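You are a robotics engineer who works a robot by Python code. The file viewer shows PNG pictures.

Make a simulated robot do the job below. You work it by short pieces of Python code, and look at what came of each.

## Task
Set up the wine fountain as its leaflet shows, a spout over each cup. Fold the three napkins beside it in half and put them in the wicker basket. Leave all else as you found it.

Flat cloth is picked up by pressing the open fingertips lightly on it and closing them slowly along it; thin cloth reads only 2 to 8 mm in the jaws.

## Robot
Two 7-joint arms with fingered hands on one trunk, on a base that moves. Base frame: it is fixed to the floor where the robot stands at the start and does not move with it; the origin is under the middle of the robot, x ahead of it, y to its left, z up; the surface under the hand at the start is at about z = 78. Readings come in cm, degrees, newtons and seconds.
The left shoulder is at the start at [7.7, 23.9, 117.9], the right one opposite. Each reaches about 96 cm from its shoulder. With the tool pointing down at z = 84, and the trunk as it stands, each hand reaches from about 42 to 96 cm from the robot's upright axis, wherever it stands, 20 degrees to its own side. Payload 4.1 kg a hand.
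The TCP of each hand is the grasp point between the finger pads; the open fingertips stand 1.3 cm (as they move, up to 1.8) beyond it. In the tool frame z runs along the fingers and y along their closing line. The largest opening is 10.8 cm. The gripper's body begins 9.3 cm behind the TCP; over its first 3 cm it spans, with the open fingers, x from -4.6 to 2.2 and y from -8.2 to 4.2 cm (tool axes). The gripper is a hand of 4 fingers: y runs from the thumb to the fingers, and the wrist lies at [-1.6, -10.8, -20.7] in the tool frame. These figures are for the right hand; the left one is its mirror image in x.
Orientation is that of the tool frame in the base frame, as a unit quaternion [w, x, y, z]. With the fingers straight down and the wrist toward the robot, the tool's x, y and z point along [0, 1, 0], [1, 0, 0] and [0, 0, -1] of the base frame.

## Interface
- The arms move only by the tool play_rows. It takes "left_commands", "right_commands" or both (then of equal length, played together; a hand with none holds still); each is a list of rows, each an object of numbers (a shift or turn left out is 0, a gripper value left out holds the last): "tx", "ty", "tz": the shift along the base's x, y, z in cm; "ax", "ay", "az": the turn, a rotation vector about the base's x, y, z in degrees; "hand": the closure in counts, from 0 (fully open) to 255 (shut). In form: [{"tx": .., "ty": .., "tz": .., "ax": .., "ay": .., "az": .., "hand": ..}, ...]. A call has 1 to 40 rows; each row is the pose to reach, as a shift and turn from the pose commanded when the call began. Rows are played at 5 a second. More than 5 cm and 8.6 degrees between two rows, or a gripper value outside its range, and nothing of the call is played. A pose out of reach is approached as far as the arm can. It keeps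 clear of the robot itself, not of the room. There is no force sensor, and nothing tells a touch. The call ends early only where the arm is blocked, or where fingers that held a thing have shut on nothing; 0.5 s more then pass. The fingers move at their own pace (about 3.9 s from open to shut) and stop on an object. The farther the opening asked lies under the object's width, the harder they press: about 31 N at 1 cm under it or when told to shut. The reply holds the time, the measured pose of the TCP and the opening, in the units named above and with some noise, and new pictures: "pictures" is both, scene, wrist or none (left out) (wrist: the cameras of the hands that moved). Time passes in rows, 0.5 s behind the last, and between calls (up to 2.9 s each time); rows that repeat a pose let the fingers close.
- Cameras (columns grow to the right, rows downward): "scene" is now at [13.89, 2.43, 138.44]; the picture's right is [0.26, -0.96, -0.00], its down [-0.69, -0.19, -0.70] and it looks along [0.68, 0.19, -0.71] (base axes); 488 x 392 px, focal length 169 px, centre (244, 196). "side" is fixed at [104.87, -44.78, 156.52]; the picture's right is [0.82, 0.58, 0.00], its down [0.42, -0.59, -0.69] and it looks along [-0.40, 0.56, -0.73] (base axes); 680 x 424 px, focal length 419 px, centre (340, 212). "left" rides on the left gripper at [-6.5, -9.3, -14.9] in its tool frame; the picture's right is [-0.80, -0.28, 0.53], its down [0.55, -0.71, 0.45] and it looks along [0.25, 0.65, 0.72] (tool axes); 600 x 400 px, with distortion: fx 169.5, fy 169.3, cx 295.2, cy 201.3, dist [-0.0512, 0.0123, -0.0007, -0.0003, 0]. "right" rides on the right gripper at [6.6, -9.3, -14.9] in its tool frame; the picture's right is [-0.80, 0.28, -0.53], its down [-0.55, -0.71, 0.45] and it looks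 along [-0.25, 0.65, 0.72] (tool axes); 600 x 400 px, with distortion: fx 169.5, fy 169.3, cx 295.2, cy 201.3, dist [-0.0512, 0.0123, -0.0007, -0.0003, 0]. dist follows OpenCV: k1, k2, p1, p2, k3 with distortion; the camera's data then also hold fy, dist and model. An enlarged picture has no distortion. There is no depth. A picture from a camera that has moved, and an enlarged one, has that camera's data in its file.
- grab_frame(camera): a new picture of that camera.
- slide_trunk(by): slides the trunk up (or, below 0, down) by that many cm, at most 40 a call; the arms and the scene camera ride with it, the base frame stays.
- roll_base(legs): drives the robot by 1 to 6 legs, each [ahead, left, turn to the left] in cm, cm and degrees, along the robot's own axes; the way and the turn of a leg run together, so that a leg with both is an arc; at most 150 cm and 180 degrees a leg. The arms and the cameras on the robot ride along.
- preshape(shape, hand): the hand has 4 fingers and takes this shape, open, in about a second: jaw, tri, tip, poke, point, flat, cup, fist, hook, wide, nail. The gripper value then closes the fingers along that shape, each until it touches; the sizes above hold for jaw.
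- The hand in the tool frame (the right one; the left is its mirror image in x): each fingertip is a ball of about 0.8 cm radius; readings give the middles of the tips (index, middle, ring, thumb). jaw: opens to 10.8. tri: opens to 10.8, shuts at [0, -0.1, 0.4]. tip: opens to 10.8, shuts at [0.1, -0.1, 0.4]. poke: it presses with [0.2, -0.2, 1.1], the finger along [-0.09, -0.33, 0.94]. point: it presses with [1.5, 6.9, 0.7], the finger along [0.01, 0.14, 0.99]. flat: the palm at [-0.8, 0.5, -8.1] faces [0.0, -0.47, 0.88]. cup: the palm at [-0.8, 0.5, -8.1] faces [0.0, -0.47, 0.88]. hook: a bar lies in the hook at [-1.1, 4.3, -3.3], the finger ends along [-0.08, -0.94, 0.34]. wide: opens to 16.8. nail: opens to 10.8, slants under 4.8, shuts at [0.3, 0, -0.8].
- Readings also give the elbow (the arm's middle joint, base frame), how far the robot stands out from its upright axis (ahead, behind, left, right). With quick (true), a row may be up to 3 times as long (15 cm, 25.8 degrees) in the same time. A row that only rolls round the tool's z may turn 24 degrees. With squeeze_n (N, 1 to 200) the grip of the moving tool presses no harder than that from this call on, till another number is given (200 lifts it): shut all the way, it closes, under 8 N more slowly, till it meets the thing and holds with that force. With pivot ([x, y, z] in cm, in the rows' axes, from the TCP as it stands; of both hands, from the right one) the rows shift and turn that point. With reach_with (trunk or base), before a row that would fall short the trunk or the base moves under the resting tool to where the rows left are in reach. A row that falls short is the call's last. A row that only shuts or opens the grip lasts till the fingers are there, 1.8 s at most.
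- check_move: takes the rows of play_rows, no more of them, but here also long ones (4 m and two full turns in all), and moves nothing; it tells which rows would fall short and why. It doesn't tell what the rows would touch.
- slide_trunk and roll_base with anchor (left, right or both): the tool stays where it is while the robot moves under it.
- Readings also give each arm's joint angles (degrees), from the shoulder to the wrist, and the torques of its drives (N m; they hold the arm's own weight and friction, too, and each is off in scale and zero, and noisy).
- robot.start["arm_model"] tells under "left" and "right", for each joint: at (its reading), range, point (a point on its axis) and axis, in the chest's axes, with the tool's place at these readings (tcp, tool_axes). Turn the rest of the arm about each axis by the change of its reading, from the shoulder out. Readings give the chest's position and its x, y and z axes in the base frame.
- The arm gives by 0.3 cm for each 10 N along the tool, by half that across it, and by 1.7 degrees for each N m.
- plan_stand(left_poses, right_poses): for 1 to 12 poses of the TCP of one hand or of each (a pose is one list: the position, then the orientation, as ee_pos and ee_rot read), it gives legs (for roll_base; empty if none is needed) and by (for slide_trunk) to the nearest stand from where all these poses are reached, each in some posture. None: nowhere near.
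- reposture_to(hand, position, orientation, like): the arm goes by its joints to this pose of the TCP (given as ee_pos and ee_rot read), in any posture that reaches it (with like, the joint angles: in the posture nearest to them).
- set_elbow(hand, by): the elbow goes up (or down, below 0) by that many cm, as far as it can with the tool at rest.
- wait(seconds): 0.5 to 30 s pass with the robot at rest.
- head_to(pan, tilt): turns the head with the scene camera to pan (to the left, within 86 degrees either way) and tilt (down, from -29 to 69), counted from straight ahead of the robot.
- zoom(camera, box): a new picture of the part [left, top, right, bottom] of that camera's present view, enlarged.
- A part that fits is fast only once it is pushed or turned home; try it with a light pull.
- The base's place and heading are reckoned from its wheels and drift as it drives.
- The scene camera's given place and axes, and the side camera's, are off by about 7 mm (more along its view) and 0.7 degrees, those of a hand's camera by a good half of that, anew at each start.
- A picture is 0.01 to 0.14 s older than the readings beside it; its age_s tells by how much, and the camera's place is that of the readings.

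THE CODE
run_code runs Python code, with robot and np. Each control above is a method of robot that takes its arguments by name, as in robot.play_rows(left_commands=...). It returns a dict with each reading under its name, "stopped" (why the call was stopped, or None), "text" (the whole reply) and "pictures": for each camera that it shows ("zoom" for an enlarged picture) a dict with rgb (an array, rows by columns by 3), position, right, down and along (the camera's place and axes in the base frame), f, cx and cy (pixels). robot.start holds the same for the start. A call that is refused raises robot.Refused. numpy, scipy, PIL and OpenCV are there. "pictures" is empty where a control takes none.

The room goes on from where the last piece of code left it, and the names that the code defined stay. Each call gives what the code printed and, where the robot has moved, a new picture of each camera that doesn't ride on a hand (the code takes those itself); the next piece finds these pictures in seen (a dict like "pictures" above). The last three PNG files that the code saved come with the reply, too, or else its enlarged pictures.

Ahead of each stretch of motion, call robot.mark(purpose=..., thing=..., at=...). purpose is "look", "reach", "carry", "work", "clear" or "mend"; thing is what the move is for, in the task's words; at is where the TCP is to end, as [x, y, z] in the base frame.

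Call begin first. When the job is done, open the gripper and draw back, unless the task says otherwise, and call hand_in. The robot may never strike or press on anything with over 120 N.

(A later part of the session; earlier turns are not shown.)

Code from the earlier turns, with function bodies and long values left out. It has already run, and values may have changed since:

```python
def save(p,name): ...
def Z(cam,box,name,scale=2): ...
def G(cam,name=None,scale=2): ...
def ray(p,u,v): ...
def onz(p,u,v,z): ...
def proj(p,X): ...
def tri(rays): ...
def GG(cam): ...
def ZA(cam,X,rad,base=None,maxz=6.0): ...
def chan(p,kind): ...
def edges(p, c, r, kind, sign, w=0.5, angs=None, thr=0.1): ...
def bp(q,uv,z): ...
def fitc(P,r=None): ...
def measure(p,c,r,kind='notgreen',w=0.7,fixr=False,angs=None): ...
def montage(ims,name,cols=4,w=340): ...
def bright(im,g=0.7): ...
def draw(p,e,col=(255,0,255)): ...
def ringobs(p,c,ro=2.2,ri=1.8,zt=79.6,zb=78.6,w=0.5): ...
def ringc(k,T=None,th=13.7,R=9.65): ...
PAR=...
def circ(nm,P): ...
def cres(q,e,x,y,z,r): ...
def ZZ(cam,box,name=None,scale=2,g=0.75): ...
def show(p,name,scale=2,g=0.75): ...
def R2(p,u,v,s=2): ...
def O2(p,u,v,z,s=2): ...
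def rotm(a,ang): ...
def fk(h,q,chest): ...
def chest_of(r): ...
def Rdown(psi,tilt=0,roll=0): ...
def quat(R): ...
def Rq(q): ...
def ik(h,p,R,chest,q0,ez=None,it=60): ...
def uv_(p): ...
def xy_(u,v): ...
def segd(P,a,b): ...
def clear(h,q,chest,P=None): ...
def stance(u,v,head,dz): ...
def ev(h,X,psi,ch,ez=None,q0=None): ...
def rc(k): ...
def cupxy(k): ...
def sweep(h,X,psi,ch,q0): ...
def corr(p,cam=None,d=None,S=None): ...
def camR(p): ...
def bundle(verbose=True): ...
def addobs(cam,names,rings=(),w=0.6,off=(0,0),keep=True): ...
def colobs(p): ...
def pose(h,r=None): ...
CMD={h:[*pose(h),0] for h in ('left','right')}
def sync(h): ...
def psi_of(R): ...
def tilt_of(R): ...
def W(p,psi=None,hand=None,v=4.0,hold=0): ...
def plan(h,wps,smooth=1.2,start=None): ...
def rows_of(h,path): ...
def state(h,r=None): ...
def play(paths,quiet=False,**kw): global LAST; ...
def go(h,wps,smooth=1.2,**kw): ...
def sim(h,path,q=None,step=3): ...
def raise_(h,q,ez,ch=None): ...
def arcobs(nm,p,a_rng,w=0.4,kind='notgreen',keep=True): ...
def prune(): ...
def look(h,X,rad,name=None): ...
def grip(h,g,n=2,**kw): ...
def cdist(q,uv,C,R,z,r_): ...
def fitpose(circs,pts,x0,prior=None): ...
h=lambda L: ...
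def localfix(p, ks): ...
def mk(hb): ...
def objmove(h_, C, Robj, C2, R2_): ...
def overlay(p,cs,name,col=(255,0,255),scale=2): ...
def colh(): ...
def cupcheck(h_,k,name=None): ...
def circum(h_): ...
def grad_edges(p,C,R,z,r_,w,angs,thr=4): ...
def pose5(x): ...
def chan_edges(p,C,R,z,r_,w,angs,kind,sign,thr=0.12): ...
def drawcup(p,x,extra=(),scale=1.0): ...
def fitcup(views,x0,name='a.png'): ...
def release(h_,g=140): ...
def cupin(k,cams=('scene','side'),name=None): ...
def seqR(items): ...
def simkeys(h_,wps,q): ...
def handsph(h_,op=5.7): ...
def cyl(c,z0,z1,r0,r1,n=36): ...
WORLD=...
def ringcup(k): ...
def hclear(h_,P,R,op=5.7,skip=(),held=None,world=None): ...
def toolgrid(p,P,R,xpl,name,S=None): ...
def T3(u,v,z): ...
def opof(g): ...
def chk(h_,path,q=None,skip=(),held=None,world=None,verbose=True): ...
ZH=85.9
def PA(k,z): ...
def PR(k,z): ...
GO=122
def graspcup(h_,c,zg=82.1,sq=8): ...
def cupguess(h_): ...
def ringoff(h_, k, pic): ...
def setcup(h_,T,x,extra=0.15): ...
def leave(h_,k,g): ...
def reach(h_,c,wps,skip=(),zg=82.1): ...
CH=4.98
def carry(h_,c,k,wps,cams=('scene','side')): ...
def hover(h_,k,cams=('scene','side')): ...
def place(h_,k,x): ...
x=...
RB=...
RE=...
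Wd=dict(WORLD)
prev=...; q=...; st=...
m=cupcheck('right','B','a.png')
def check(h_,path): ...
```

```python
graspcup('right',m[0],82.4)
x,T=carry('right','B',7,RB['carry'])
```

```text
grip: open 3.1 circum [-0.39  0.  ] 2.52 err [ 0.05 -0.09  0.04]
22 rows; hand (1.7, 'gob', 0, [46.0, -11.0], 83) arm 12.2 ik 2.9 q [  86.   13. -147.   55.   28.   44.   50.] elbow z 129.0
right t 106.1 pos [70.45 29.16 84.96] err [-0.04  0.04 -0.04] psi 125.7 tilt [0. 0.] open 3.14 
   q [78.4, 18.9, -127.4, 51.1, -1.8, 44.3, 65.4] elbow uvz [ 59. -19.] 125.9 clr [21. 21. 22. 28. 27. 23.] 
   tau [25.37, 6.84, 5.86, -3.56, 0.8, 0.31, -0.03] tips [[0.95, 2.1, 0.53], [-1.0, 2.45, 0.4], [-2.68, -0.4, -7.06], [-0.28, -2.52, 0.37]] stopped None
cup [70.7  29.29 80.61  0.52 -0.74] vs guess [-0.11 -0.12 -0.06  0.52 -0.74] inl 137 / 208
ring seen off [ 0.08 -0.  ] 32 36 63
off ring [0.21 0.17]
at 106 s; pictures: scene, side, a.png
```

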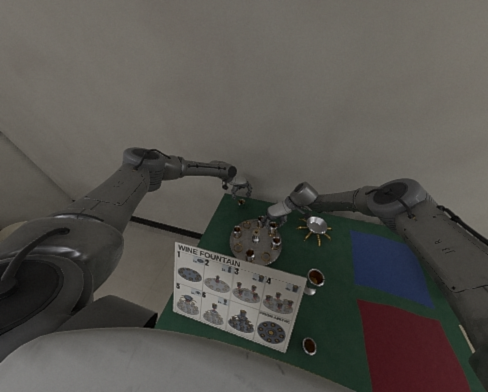

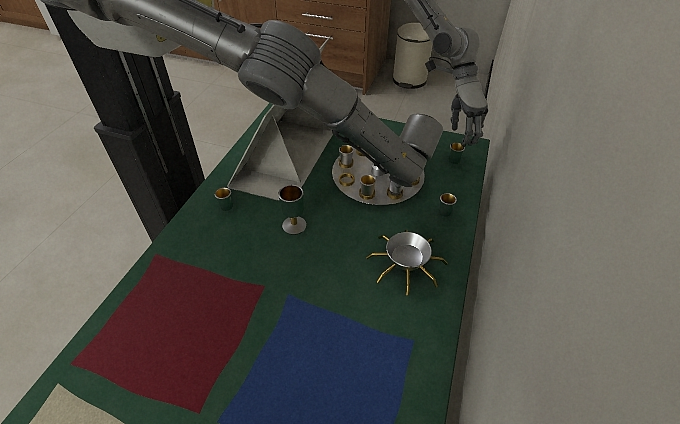

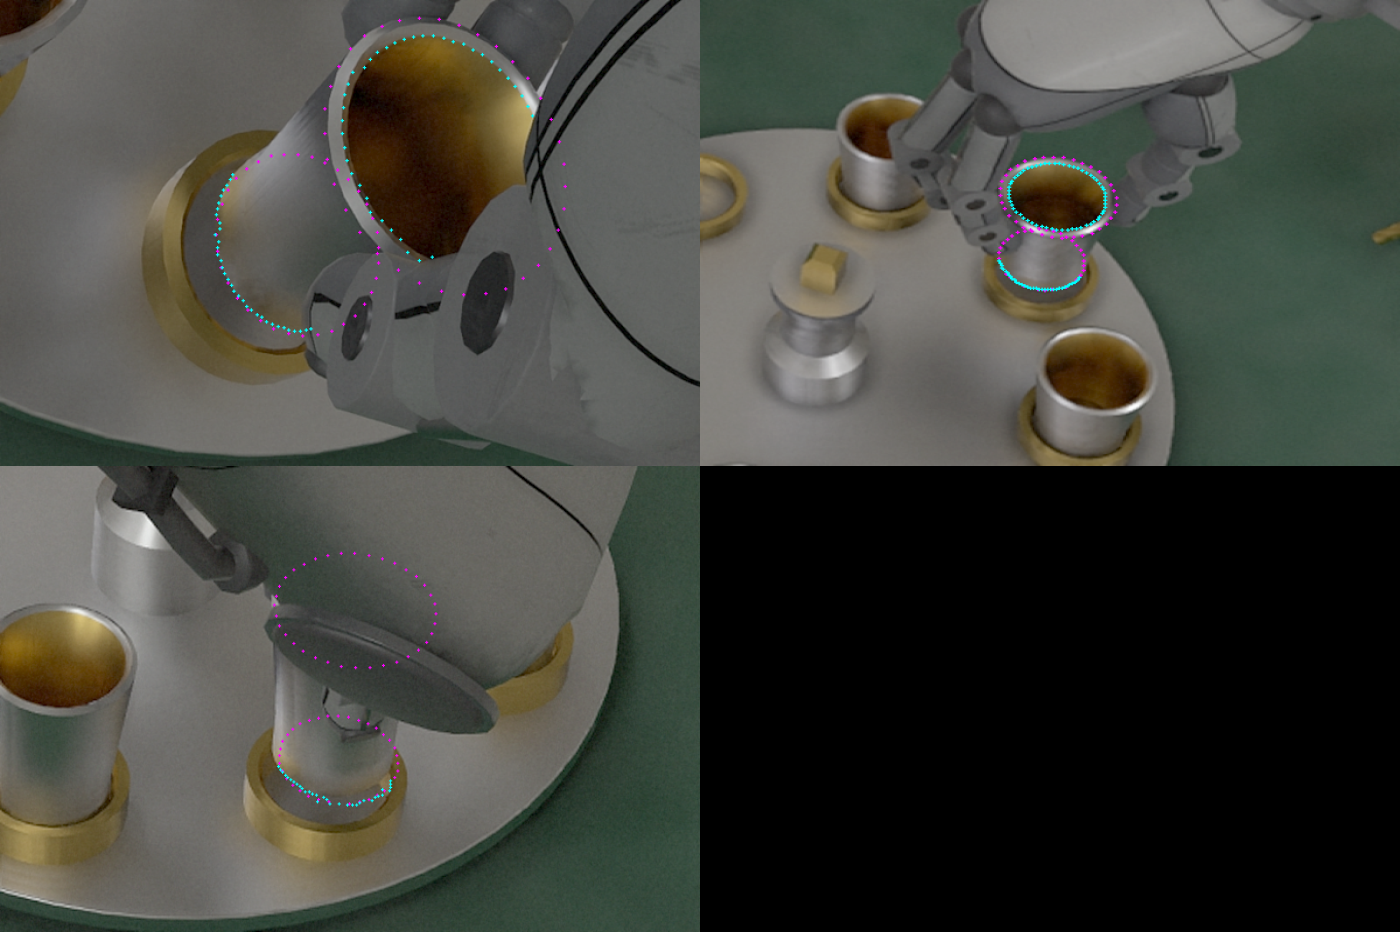

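```python
def hover(h_,k,cams=('scene','side')):
    x0=cupguess(h_); views=[ZA(c,x0[:3]+[0,0,2.0],3.9,maxz=10) for c in (h_,)+tuple(cams)]; views=[v for v in views if v is not None]
    for v in views:
        if v['cam']!='side':
            d=ringoff(h_,k,v)-rc(k)
            if np.linalg.norm(d)<0.25: v['position']=np.array(v['position'])-np.r_[d,0]
    x=fitcup(views,x0); print('off ring',x[:2]-rc(k)); return x,None
x,T=hover('right',7)
```

```text
ring seen off [ 0.09 -0.  ] 32 36 63
ring seen off [0.04 0.02] 36 36 65
cup [70.53 29.21 80.84  0.64 -1.15] vs guess [-0.27 -0.2   0.17  0.64 -1.15] inl 133 / 200
off ring [0.04 0.09]
at 106 s; pictures: a.png
```

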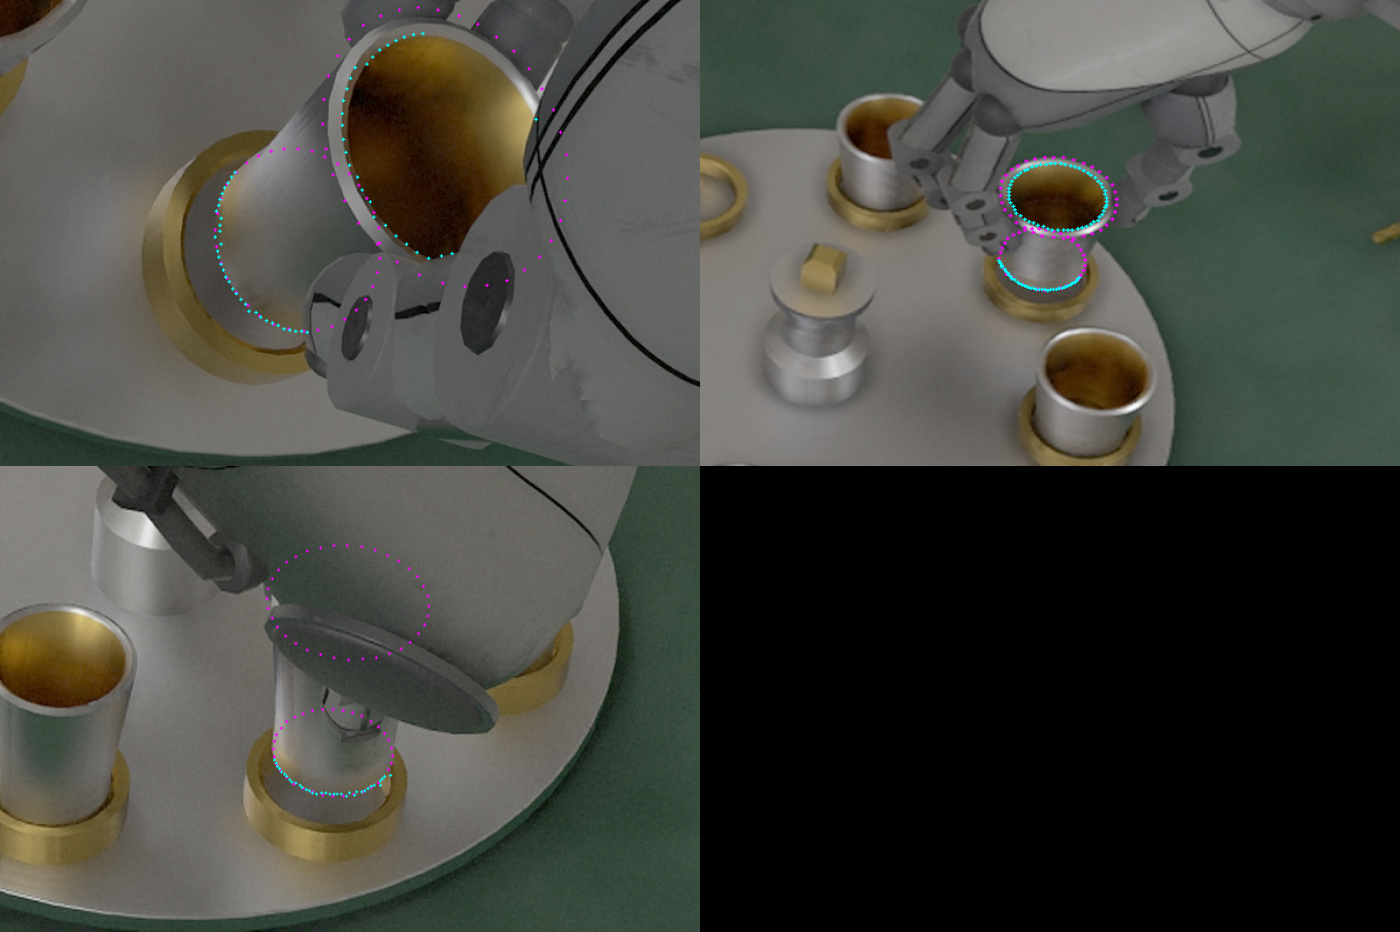

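```python
_fit=fitcup
def fitcup(views,x0,name='a.png'):
    global CH
    old=CH; CH=4.82
    try: x=_fit(views,x0+[0,0,old-CH,0,0],name)
    finally: CH=old
    return x
place('right',7,x); leave('right',7,142)
RE['to'][0]=W(CMD['right'][0]+[0,0,3.2],v=1.8)
check('right',plan('right',RE['to']))
r=reach('right','E',RE['to'],['r7'],82.4)
m=cupcheck('right','E','a.png'); cupin(7,('scene','side'),'b.png');
```

```text
set: err [0.02 0.01 0.03] open 3.14
opened 4.69
every row is in reach
right fingertips at the last pose, as now bent (base frame): [[38.8, 2.8, 85.6], [39.9, 1.2, 85.7], [37.4, -2.5, 92.1], [34.1, -1.7, 85.8]]
22 rows; hand (1.6, 'r0', 0, [76.0, 8.0], 84) arm 16.2 ik 0.0 q [  14.   56. -105.  139.  -37.  -82.   92.] elbow z 110.0
right t 115.3 pos [36.67  0.26 86.05] err [-0.01 -0.01 -0.05] psi 32.0 tilt [-0.06 -0.1 ] open 5.58 
   q [13.8, 55.7, -105.5, 139.4, -37.3, -82.2, 92.5] elbow uvz [ 27. -48.] 110.5 clr [33. 33. 18. 17.  7. 15.] 
   tau [3.97, 8.65, 1.68, 7.57, -1.55, 0.11, 0.03] tips [[0.98, 3.6, 0.5], [-0.93, 3.55, 0.4], [-2.77, -0.79, -5.99], [-0.31, -3.6, 0.29]] stopped None
cup E off [-0.06  0.05] 45 0.016
ring 7 scene rim off [0.13 0.04] 32
ring 7 side rim off [ 0.09 -0.05] 47
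at 115 s; pictures: scene, side, a.png, b.png
```

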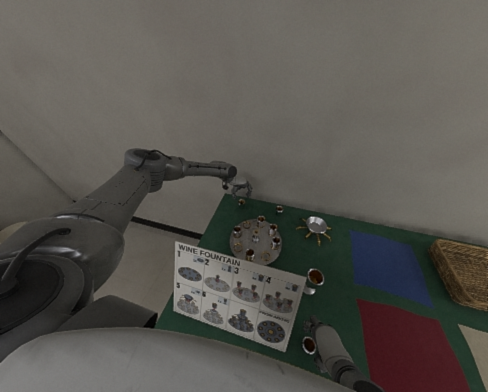

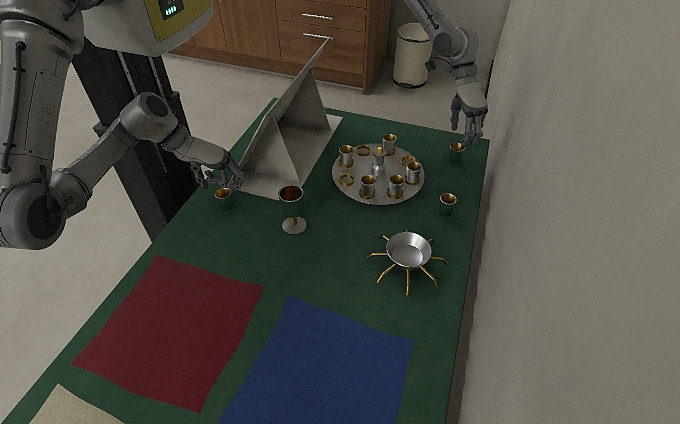

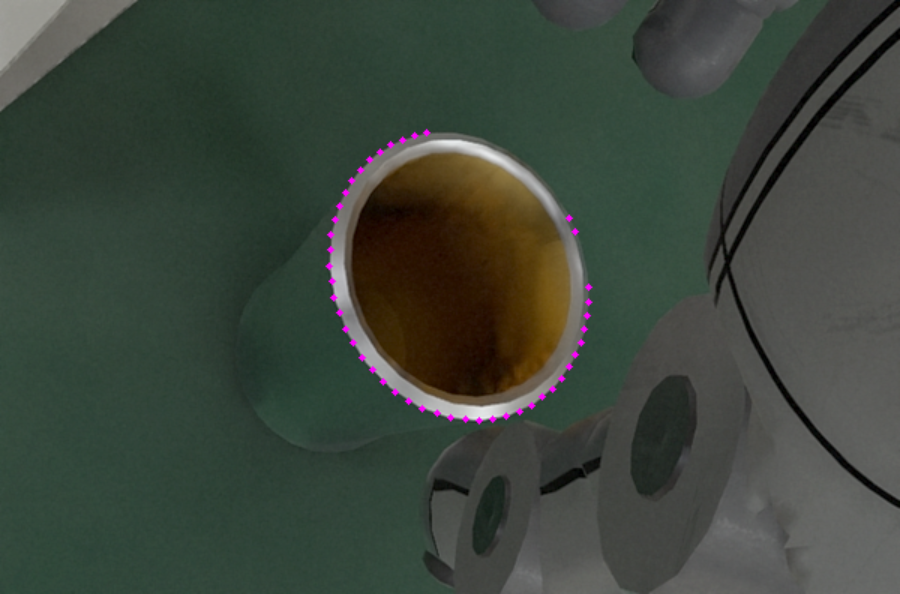

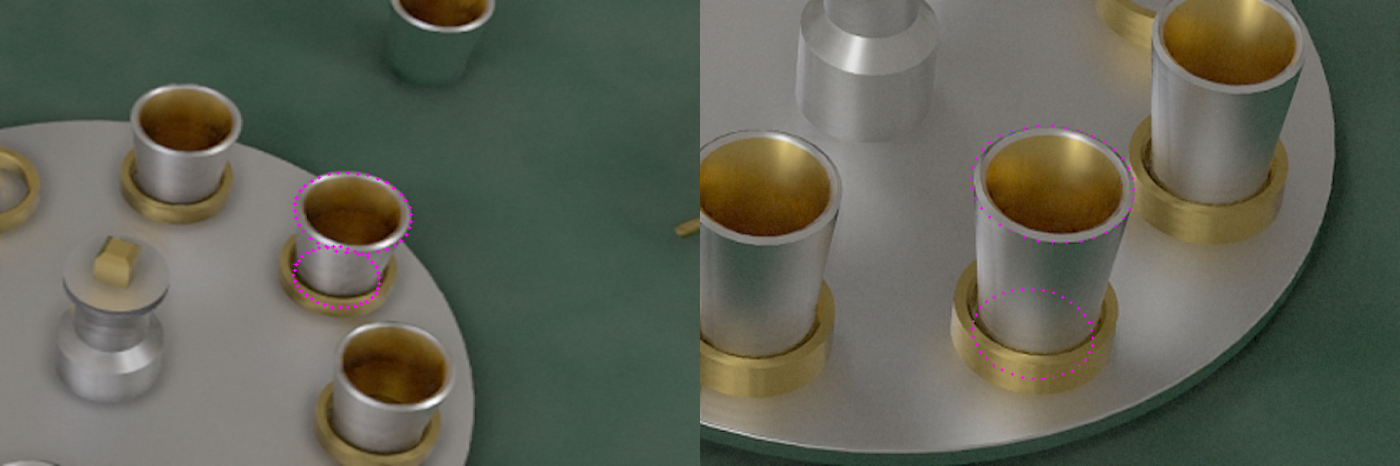

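```python
Wd=dict(WORLD); Wd.pop('E'); chk('right',plan('right',RE['carry']+[W(PR(5,83.4))],start=(PA('E',82.4),CMD['right'][1],255)),held='cup',world=Wd)
graspcup('right',m[0],82.4)
x,T=carry('right','E',5,RE['carry'])
```

```text
23 rows; hand (1.5, 'r4', 22, [62.0, 8.0], 83) arm 6.9 ik 0.0 q [  74.   32. -122.   99.   -1.  -17.   85.] elbow z 126.0
grip: open 3.23 circum [ 0.09 -0.1 ] 2.54 err [-0.   -0.03 -0.04]
23 rows; hand (2.1, 'r4', 22, [62.0, 8.0], 85) arm 6.9 ik 0.0 q [  76.   33. -123.  101.   -1.  -18.   86.] elbow z 127.0
right t 124.2 pos [57.19 25.85 84.96] err [-0.01 -0.02 -0.04] psi 87.3 tilt [ 0.23 -0.01] open 2.97 
   q [76.1, 33.1, -122.6, 101.8, -2.3, -18.3, 87.2] elbow uvz [ 58. -28.] 127.5 clr [26. 20.  8.  7.  8.  3.] 
   tau [19.67, 5.98, 6.92, 0.83, -0.5, 0.14, 0.02] tips [[1.04, 2.17, 0.48], [-0.98, 2.04, 0.38], [-2.72, -0.41, -7.14], [-0.17, -2.63, 0.32]] stopped None
ring seen off [0.01 0.  ] 33 36 60
ring seen off [0.06 0.07] 36 36 69
cup [57.13 25.8  80.95  2.44 -1.11] vs guess [ 0.13  0.09  0.04  2.44 -1.11] inl 201 / 256
off ring [-0.07 -0.07]
at 124 s; pictures: scene, side, a.png
```

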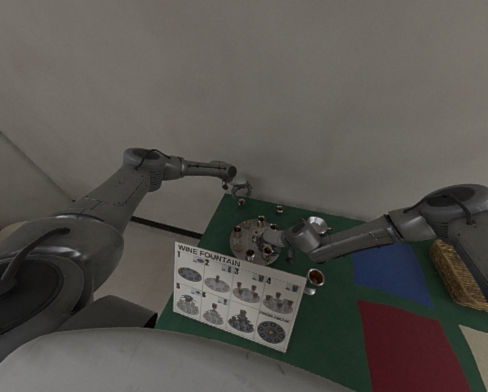

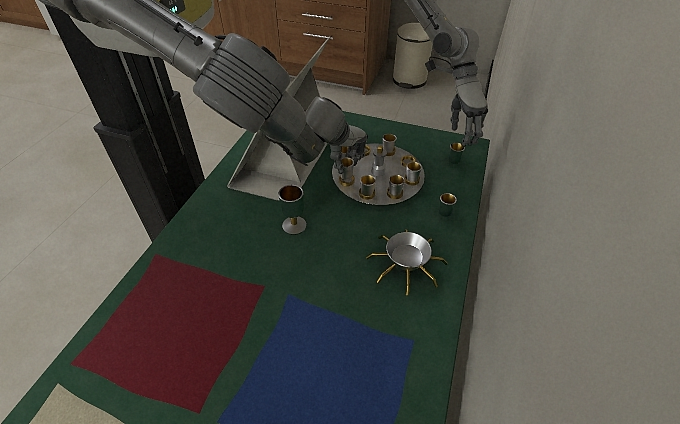

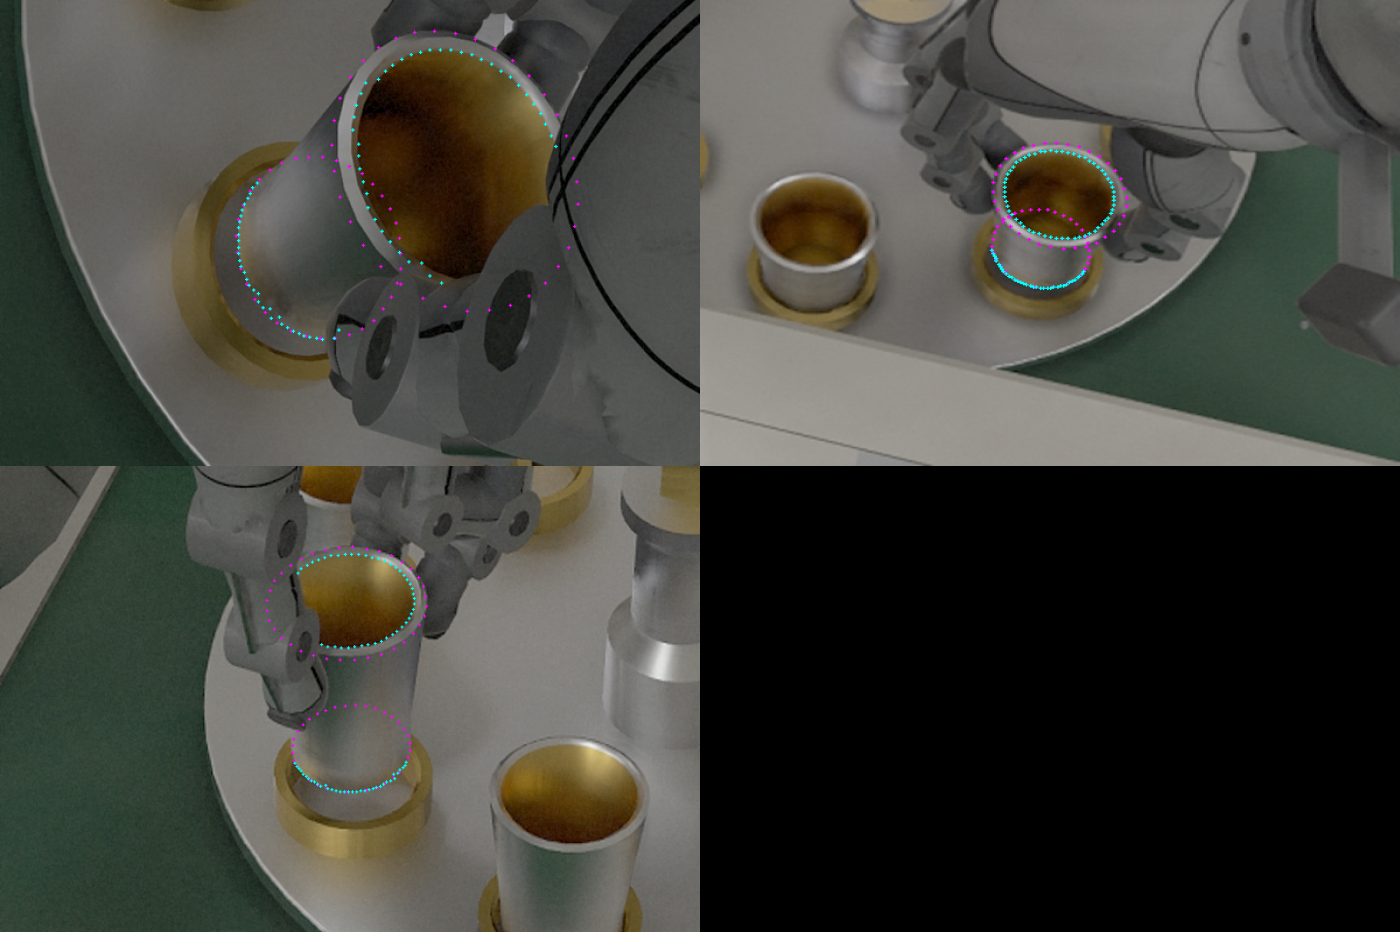

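```python
place('right',5,x); leave('right',5,142)
BOWL=np.array([PAR['bowlx'],PAR['bowly']])
robot.mark(purpose='reach',thing='spout bowl of the wine fountain',at=[*map(float,BOWL),83.6])
path=plan('right',[W(CMD['right'][0]+[0,0,2.8],v=1.5),W(T3(63.5,1,87),88,v=3),W(T3(70,-11,90),75),W(T3(77,-15,92),60,0)]); chk('right',path,skip=['r5']); r=play({'right':path})
cupin(5,('scene','side'),'b.png')
for k in (0,2,4,5,6,7): WORLD['r%d'%k]=cyl(rc(k),79.1,84.2,1.6,2.07)
for k in (1,3):
    for ps in range(0,-131,-10):
        print(k,ps,hclear('left',PR(k,83.4),Rdown(ps),4.7,world={a:b for a,b in WORLD.items() if a[0] in 'rc'}),min(hclear('left',PR(k,z),Rdown(ps),4.7,world={'leaf':WORLD['leaf']}) for z in (83.4,86.2)))
m=cupcheck('left','G','a.png')
```

```text
set: err [ 0.02 -0.02  0.05] open 3.1
opened 4.82
12 rows; hand (1.2, 'r4', 0, [62.0, 9.0], 84) arm 7.8 ik 0.0 q [  79.   57. -123.   96.    5.   -6.   91.] elbow z 135.0
right t 130.6 pos [78.07  7.61 91.98] err [-0.01 -0.01 -0.02] psi 60.1 tilt [ 0.11 -0.03] open 10.59 
   q [78.8, 58.3, -121.5, 97.3, 8.5, -7.6, 86.7] elbow uvz [ 52. -42.] 135.1 clr [33. 36. 26. 25. 26. 19.] 
   tau [20.66, 8.01, 7.55, -0.98, -0.16, -0.01, 0.07] tips [[1.01, 5.97, 0.35], [-1.04, 6.26, 0.39], [-2.64, -0.73, -6.03], [-0.71, -6.09, 0.17]] stopped None
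ring 5 scene rim off [0.08 0.03] 34
1 0 (0.6, 'r2') (14.8, 'leaf')
1 -10 (0.5, 'r2') (13.9, 'leaf')
1 -20 (0.7, 'r2') (13.4, 'leaf')
1 -30 (0.3, 'r0') (13.4, 'leaf')
1 -40 (0.1, 'r0') (13.8, 'leaf')
1 -50 (0.2, 'r0') (14.6, 'leaf')
1 -60 (0.1, 'r0') (15.8, 'leaf')
1 -70 (0.1, 'r0') (17.4, 'leaf')
1 -80 (0.4, 'r0') (19.3, 'leaf')
1 -90 (0.9, 'r0') (21.4, 'leaf')
1 -100 (1.5, 'r0') (23.8, 'leaf')
1 -110 (1.8, 'col') (25.6, 'leaf')
1 -120 (2.0, 'col') (24.9, 'leaf')
1 -130 (1.9, 'col') (24.3, 'leaf')
3 0 (0.9, 'r2') (1.1, 'leaf')
3 -10 (1.5, 'r2') (1.7, 'leaf')
3 -20 (1.9, 'col') (1.3, 'leaf')
3 -30 (2.1, 'col') (1.2, 'leaf')
3 -40 (1.9, 'col') (1.6, 'leaf')
3 -50 (1.7, 'r4') (2.3, 'leaf')
3 -60 (1.0, 'r4') (3.4, 'leaf')
3 -70 (0.5, 'r4') (4.8, 'leaf')
3 -80 (0.1, 'r4') (6.5, 'leaf')
3 -90 (0.1, 'r4') (8.5, 'leaf')
3 -100 (0.3, 'r4') (10.6, 'leaf')
3 -110 (0.1, 'r4') (13.0, 'leaf')
3 -120 (0.2, 'r4') (13.8, 'leaf')
3 -130 (0.6, 'r4') (13.2, 'leaf')
cup G off [0.04 0.01] 54 0.006
at 131 s; pictures: scene, side, b.png, a.png
```

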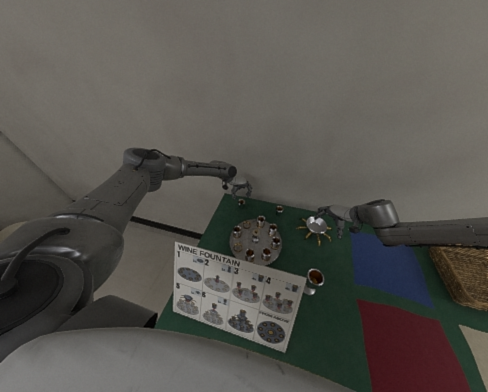

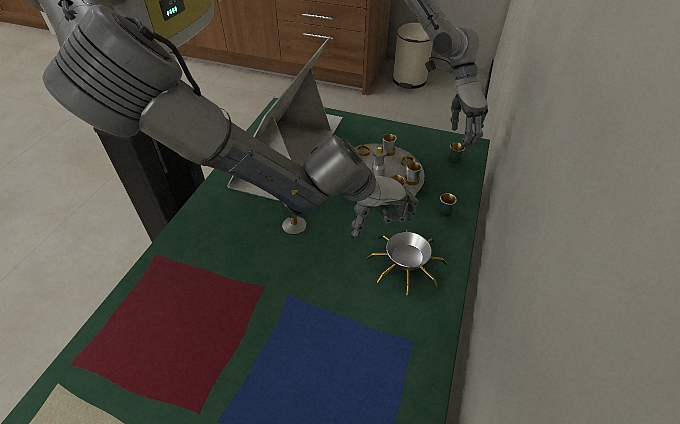

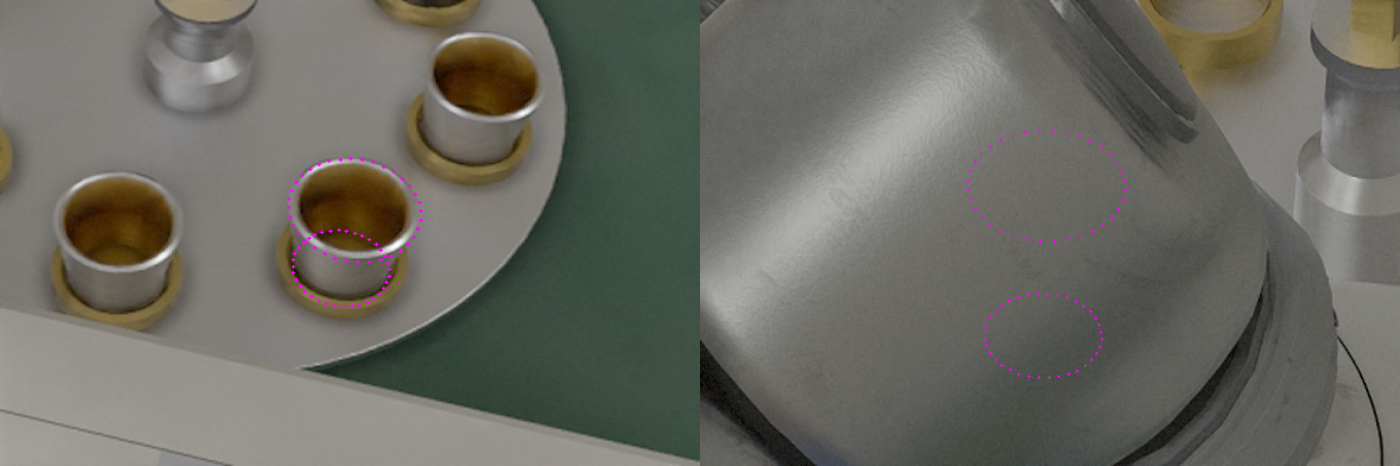

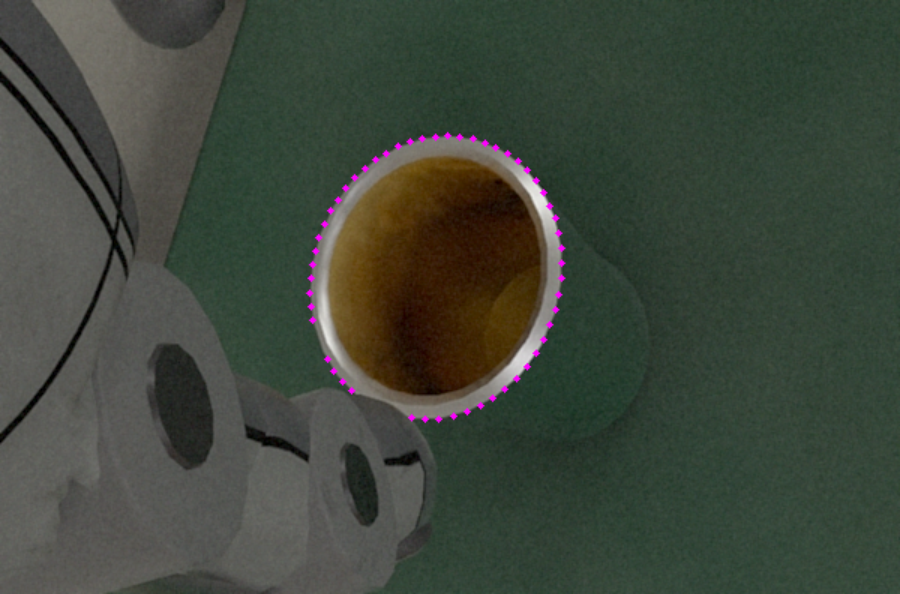

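```python
LG=[W(PA('G',85.5),v=1.8),W(T3(78,32.5,86.5),-48),W(T3(66.5,32,86.5),-58),W(T3(63,27,86.2),-57,v=3),W(PR(3,85.8),-55,v=2.5),W(PR(3,85.0),v=1)]
LF=dict(to=[W(PR(3,86.3),v=1.6),W(T3(67,25.5,89),-55,v=2.5,hand=GO),W(T3(81,20,90),-40),W(PA('F',87.5),-25),W(PA('F',ZH+.2),v=1.5)],
  carry=[W(PA('F',85.6),v=1.8),W(T3(87,17,86.6),-55,v=3),W(T3(81,23,86.4),-90,v=3),W(PR(1,85.8),-100,v=2.5),W(PR(1,85.0),v=1)])
Wd=dict(WORLD); Wd.pop('G'); st=(PA('G',82.4),CMD['left'][1],255)
pa_=plan('left',LG+[W(PR(3,83.4))],start=st); q=chk('left',pa_,held='cup',world=Wd); Wd['r3']=ringcup(3)
pa_=plan('left',LF['to']+[W(PA('F',82.4))],start=(*pa_[-1][:2],142)); q=chk('left',pa_,q,['r3','F'],world=Wd); Wd.pop('F')
pa_=plan('left',LF['carry']+[W(PR(1,83.4))],start=(*pa_[-1][:2],255)); q=chk('left',pa_,q,held='cup',world=Wd)
```

```text
14 rows; hand (1.7, 'r4', 13, [63.0, 22.0], 83) arm 5.1 ik 0.0 q [ 50.  59. -93. 112.  49. -22.   8.] elbow z 122.0
16 rows; hand (1.5, 'r4', 0, [63.0, 22.0], 84) arm 5.4 ik 0.0 q [ 65.  17. -92.  52.  70. -24.  19.] elbow z 119.0
15 rows; hand (1.8, 'r0', 14, [77.0, 21.0], 83) arm 10.0 ik 0.0 q [ 59.  33. -72.  60. 113. -68. -93.] elbow z 119.0
at 131 s; pictures: none, as the robot has not moved
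```

```python
robot.mark(purpose='reach',thing='cup',at=[*map(float,m[0]),82.4])
graspcup('left',m[0],82.4)
x,T=carry('left','G',3,LG,('scene','side','right'))
```

```text
grip: open 3.37 circum [ 0.23 -0.01] 2.44 err [-0.04 -0.09  0.04]
14 rows; hand (2.2, 'r4', 13, [63.0, 22.0], 85) arm 5.8 ik 0.0 q [ 51.  60. -92. 114.  50. -23.   8.] elbow z 123.0
left t 138.8 pos [53.92 39.11 85.02] err [-0.03 -0.05  0.02] psi -55.0 tilt [0. 0.] open 3.1 
   q [50.7, 60.1, -92.1, 114.9, 49.0, -23.6, 8.8] elbow uvz [45. 58.] 123.1 clr [19. 11.  6.  6.  9.  3.] 
   tau [17.1, 7.76, 8.52, 3.8, -0.83, 0.74, -0.21] tips [[-0.98, 2.22, 0.41], [0.84, 2.35, 0.42], [2.76, -0.48, -7.01], [0.19, -2.45, 0.31]] stopped None
ring seen off [-0.03  0.02] 36 36 63
ring seen off [0.05 0.07] 36 36 59
ring seen off [ 0.01 -0.07] 4 23 27
cup [53.85 39.06 81.   -1.85  1.11] vs guess [-0.15 -0.1   0.11 -1.85  1.11] inl 217 / 263
off ring [-0.1  -0.11]
at 139 s; pictures: scene, side, a.png
```

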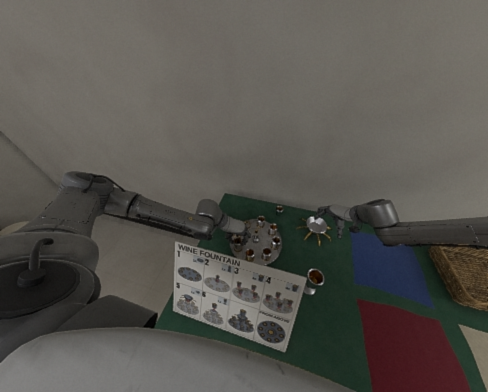

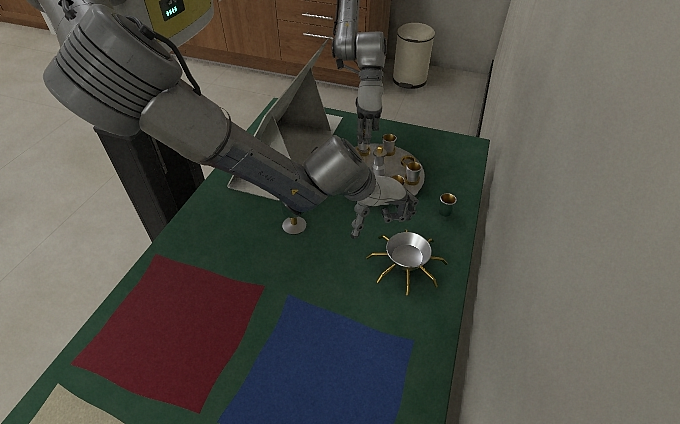

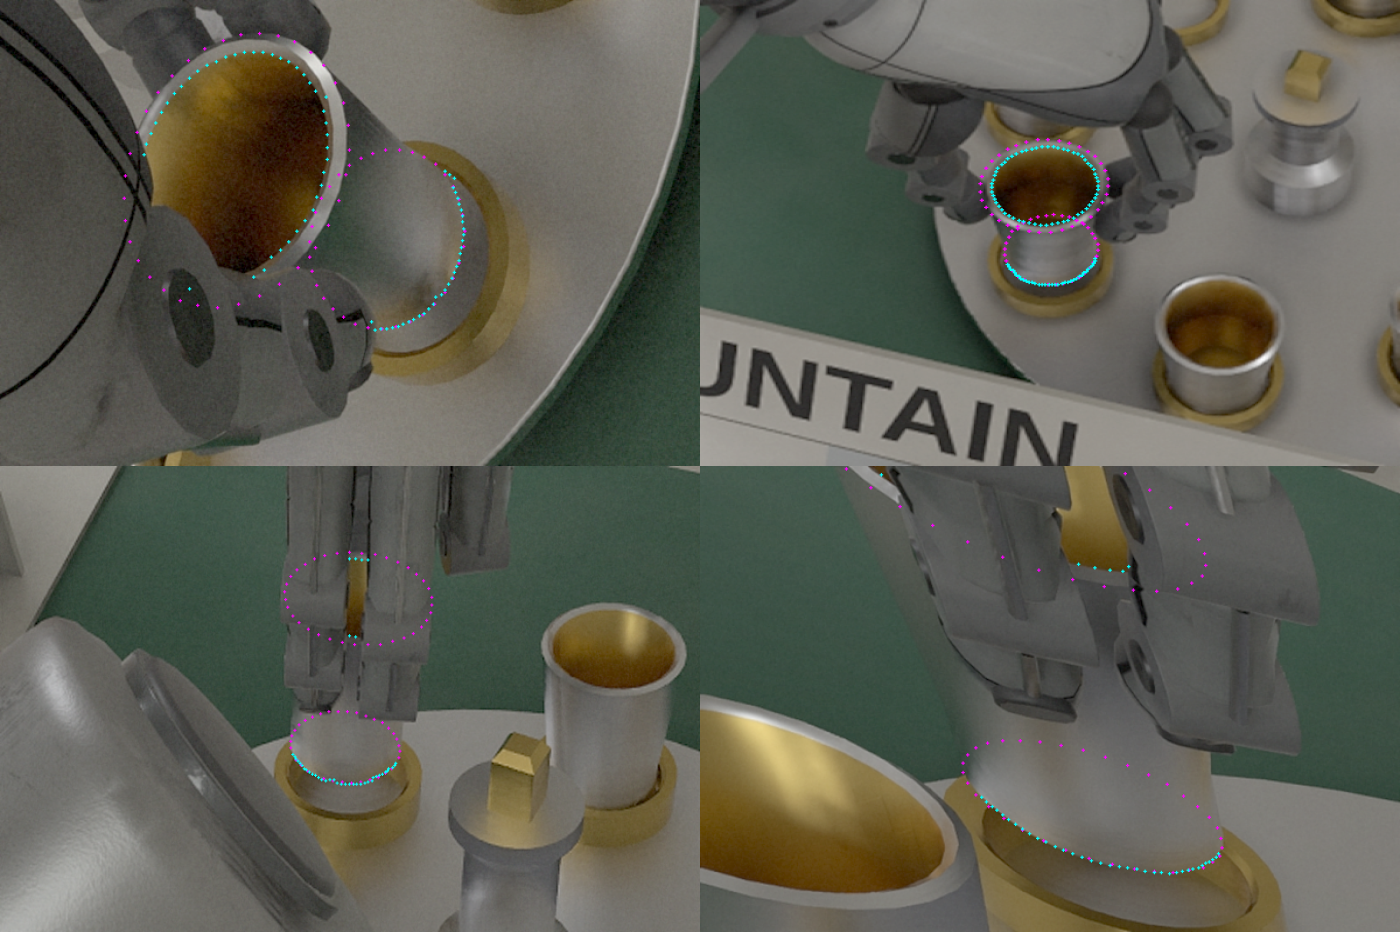

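```python
place('left',3,x); leave('left',3,142)
LF['to'][0]=W(CMD['left'][0]+[0,0,3.0],v=1.6)
check('left',plan('left',LF['to']+[W(PA('F',82.4))]))
r=reach('left','F',LF['to'],['r3'],82.4)
m=cupcheck('left','F','a.png'); cupin(3,('scene','side'),'b.png');
```

```text
set: err [ 0.01 -0.05  0.05] open 3.14
opened 4.69
every row is in reach
left fingertips at the last pose, as now bent (base frame): [[86.5, 29.3, 81.9], [87.2, 31.0, 81.9], [84.5, 34.2, 88.4], [81.2, 33.1, 82.1]]
15 rows; hand (1.4, 'r4', 0, [63.0, 22.0], 84) arm 4.7 ik 0.0 q [ 67.  21. -90.  59.  65. -27.  24.] elbow z 121.0
left t 145.9 pos [84.03 31.47 86.05] err [-0.05 -0.02 -0.05] psi -25.0 tilt [-0.04 -0.16] open 5.51 
   q [66.4, 22.2, -88.7, 61.3, 62.1, -28.4, 26.0] elbow uvz [57. 34.] 120.4 clr [11. 12. 16. 27. 30. 27.] 
   tau [26.23, 4.79, 8.35, 1.14, -0.86, 0.78, -0.25] tips [[-0.89, 3.54, 0.46], [0.93, 3.64, 0.5], [2.63, -0.84, -6.01], [0.31, -3.7, 0.29]] stopped None
cup F off [0.07 0.05] 57 0.006
ring 3 scene rim off [0.06 0.14] 35
ring 3 side rim off [ 0.1  -0.03] 42
at 146 s; pictures: scene, side, a.png, b.png
```

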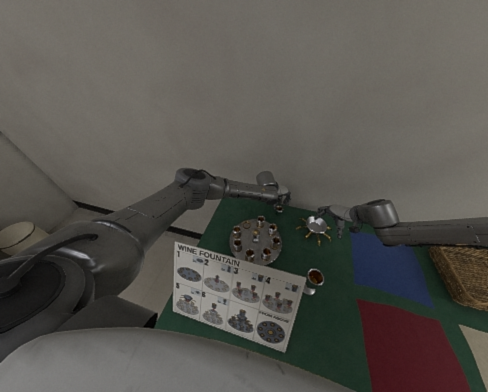

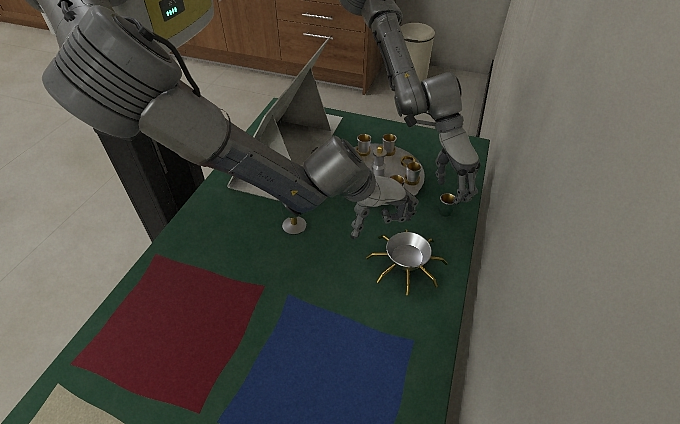

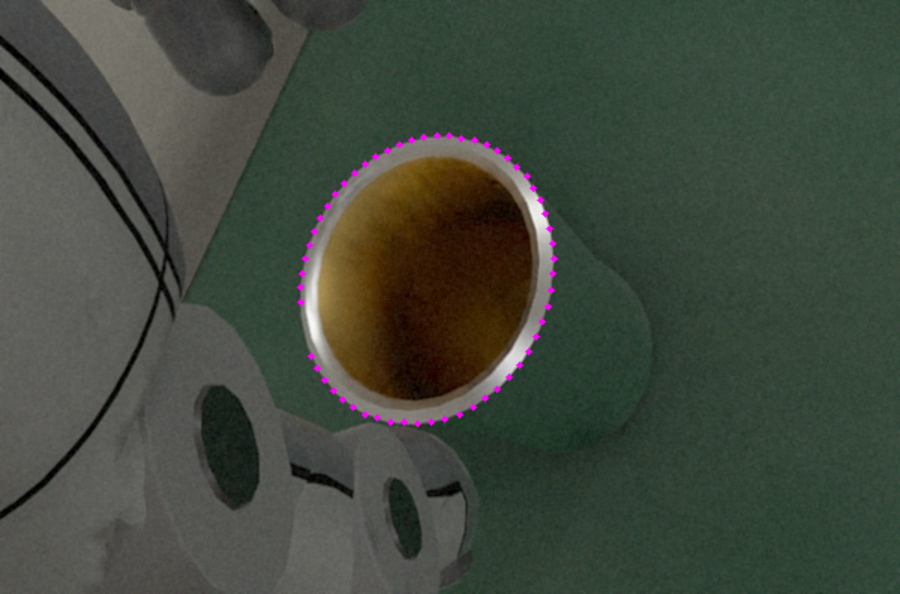

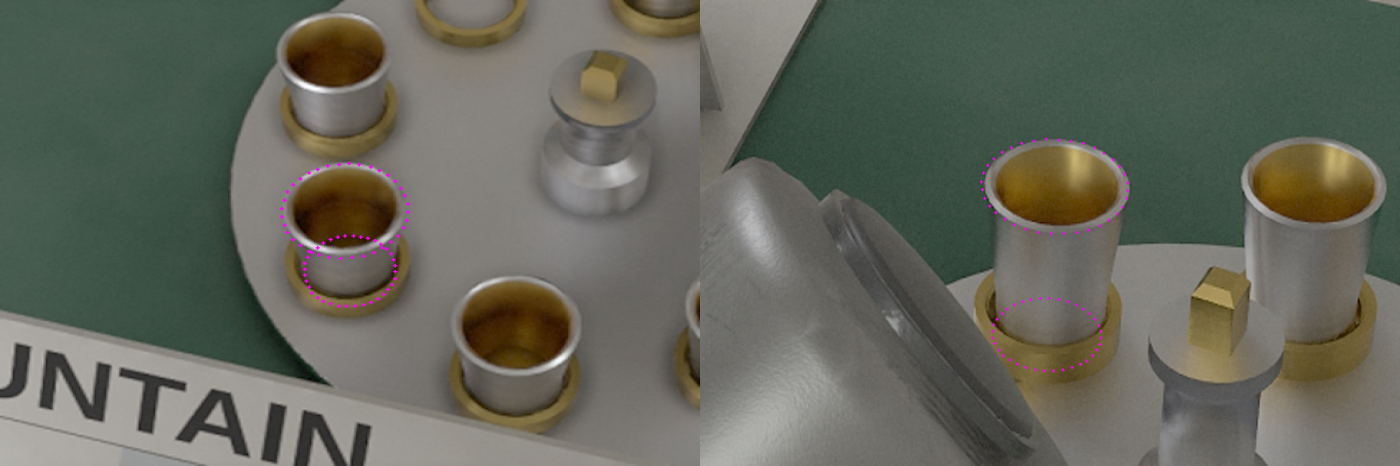

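```python
bl=look('left',[*BOWL,81],9,'b.png'); bs=look('side',[*BOWL,81],10.5,'c.png'); br=look('right',[*BOWL,81],10); bc=look('scene',[*BOWL,81],10)
WORLD['r3']=cyl(rc(3),79.1,84.2,1.6,2.07)
graspcup('left',m[0],82.4)
check('left',plan('left',LF['carry']+[W(PR(1,83.4))]))
x,T=carry('left','F',1,LF['carry'],('scene','side','right'))
```

```text
grip: open 3.1 circum [ 0.15 -0.2 ] 2.54 err [-0.01 -0.02 -0.01]
every row is in reach
left fingertips at the last pose, as now bent (base frame): [[66.0, 40.5, 83.0], [67.7, 40.1, 83.0], [70.0, 42.7, 89.8], [67.9, 45.0, 83.1]]
15 rows; hand (2.3, 'r0', 14, [77.0, 21.0], 85) arm 9.7 ik 0.0 q [ 59.  35. -71.  63. 113. -69. -91.] elbow z 120.0
left t 153.0 pos [67.2  42.39 84.99] err [-0.04 -0.02 -0.01] psi -99.9 tilt [-0.33  0.14] open 3.04 
   q [59.5, 36.0, -71.4, 65.0, 113.1, -68.2, -89.7] elbow uvz [54. 44.] 120.3 clr [11. 12. 15. 29. 28. 25.] 
   tau [25.51, 6.75, 8.41, 2.06, 0.15, -0.17, -0.23] tips [[-0.9, 2.01, 0.36], [0.87, 2.23, 0.36], [2.73, -0.46, -7.12], [0.17, -2.54, 0.32]] stopped None
ring seen off [ 0.03 -0.  ] 34 36 61
ring seen off [-0.    0.04] 36 36 59
ring seen off [-0.   -0.08] 6 33 40
cup [67.1  42.34 80.91 -1.8   1.72] vs guess [-0.37 -0.1   0.   -1.8   1.72] inl 238 / 285
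off ring [-0.15 -0.07]
at 153 s; pictures: scene, side, b.png, c.png, a.png
```

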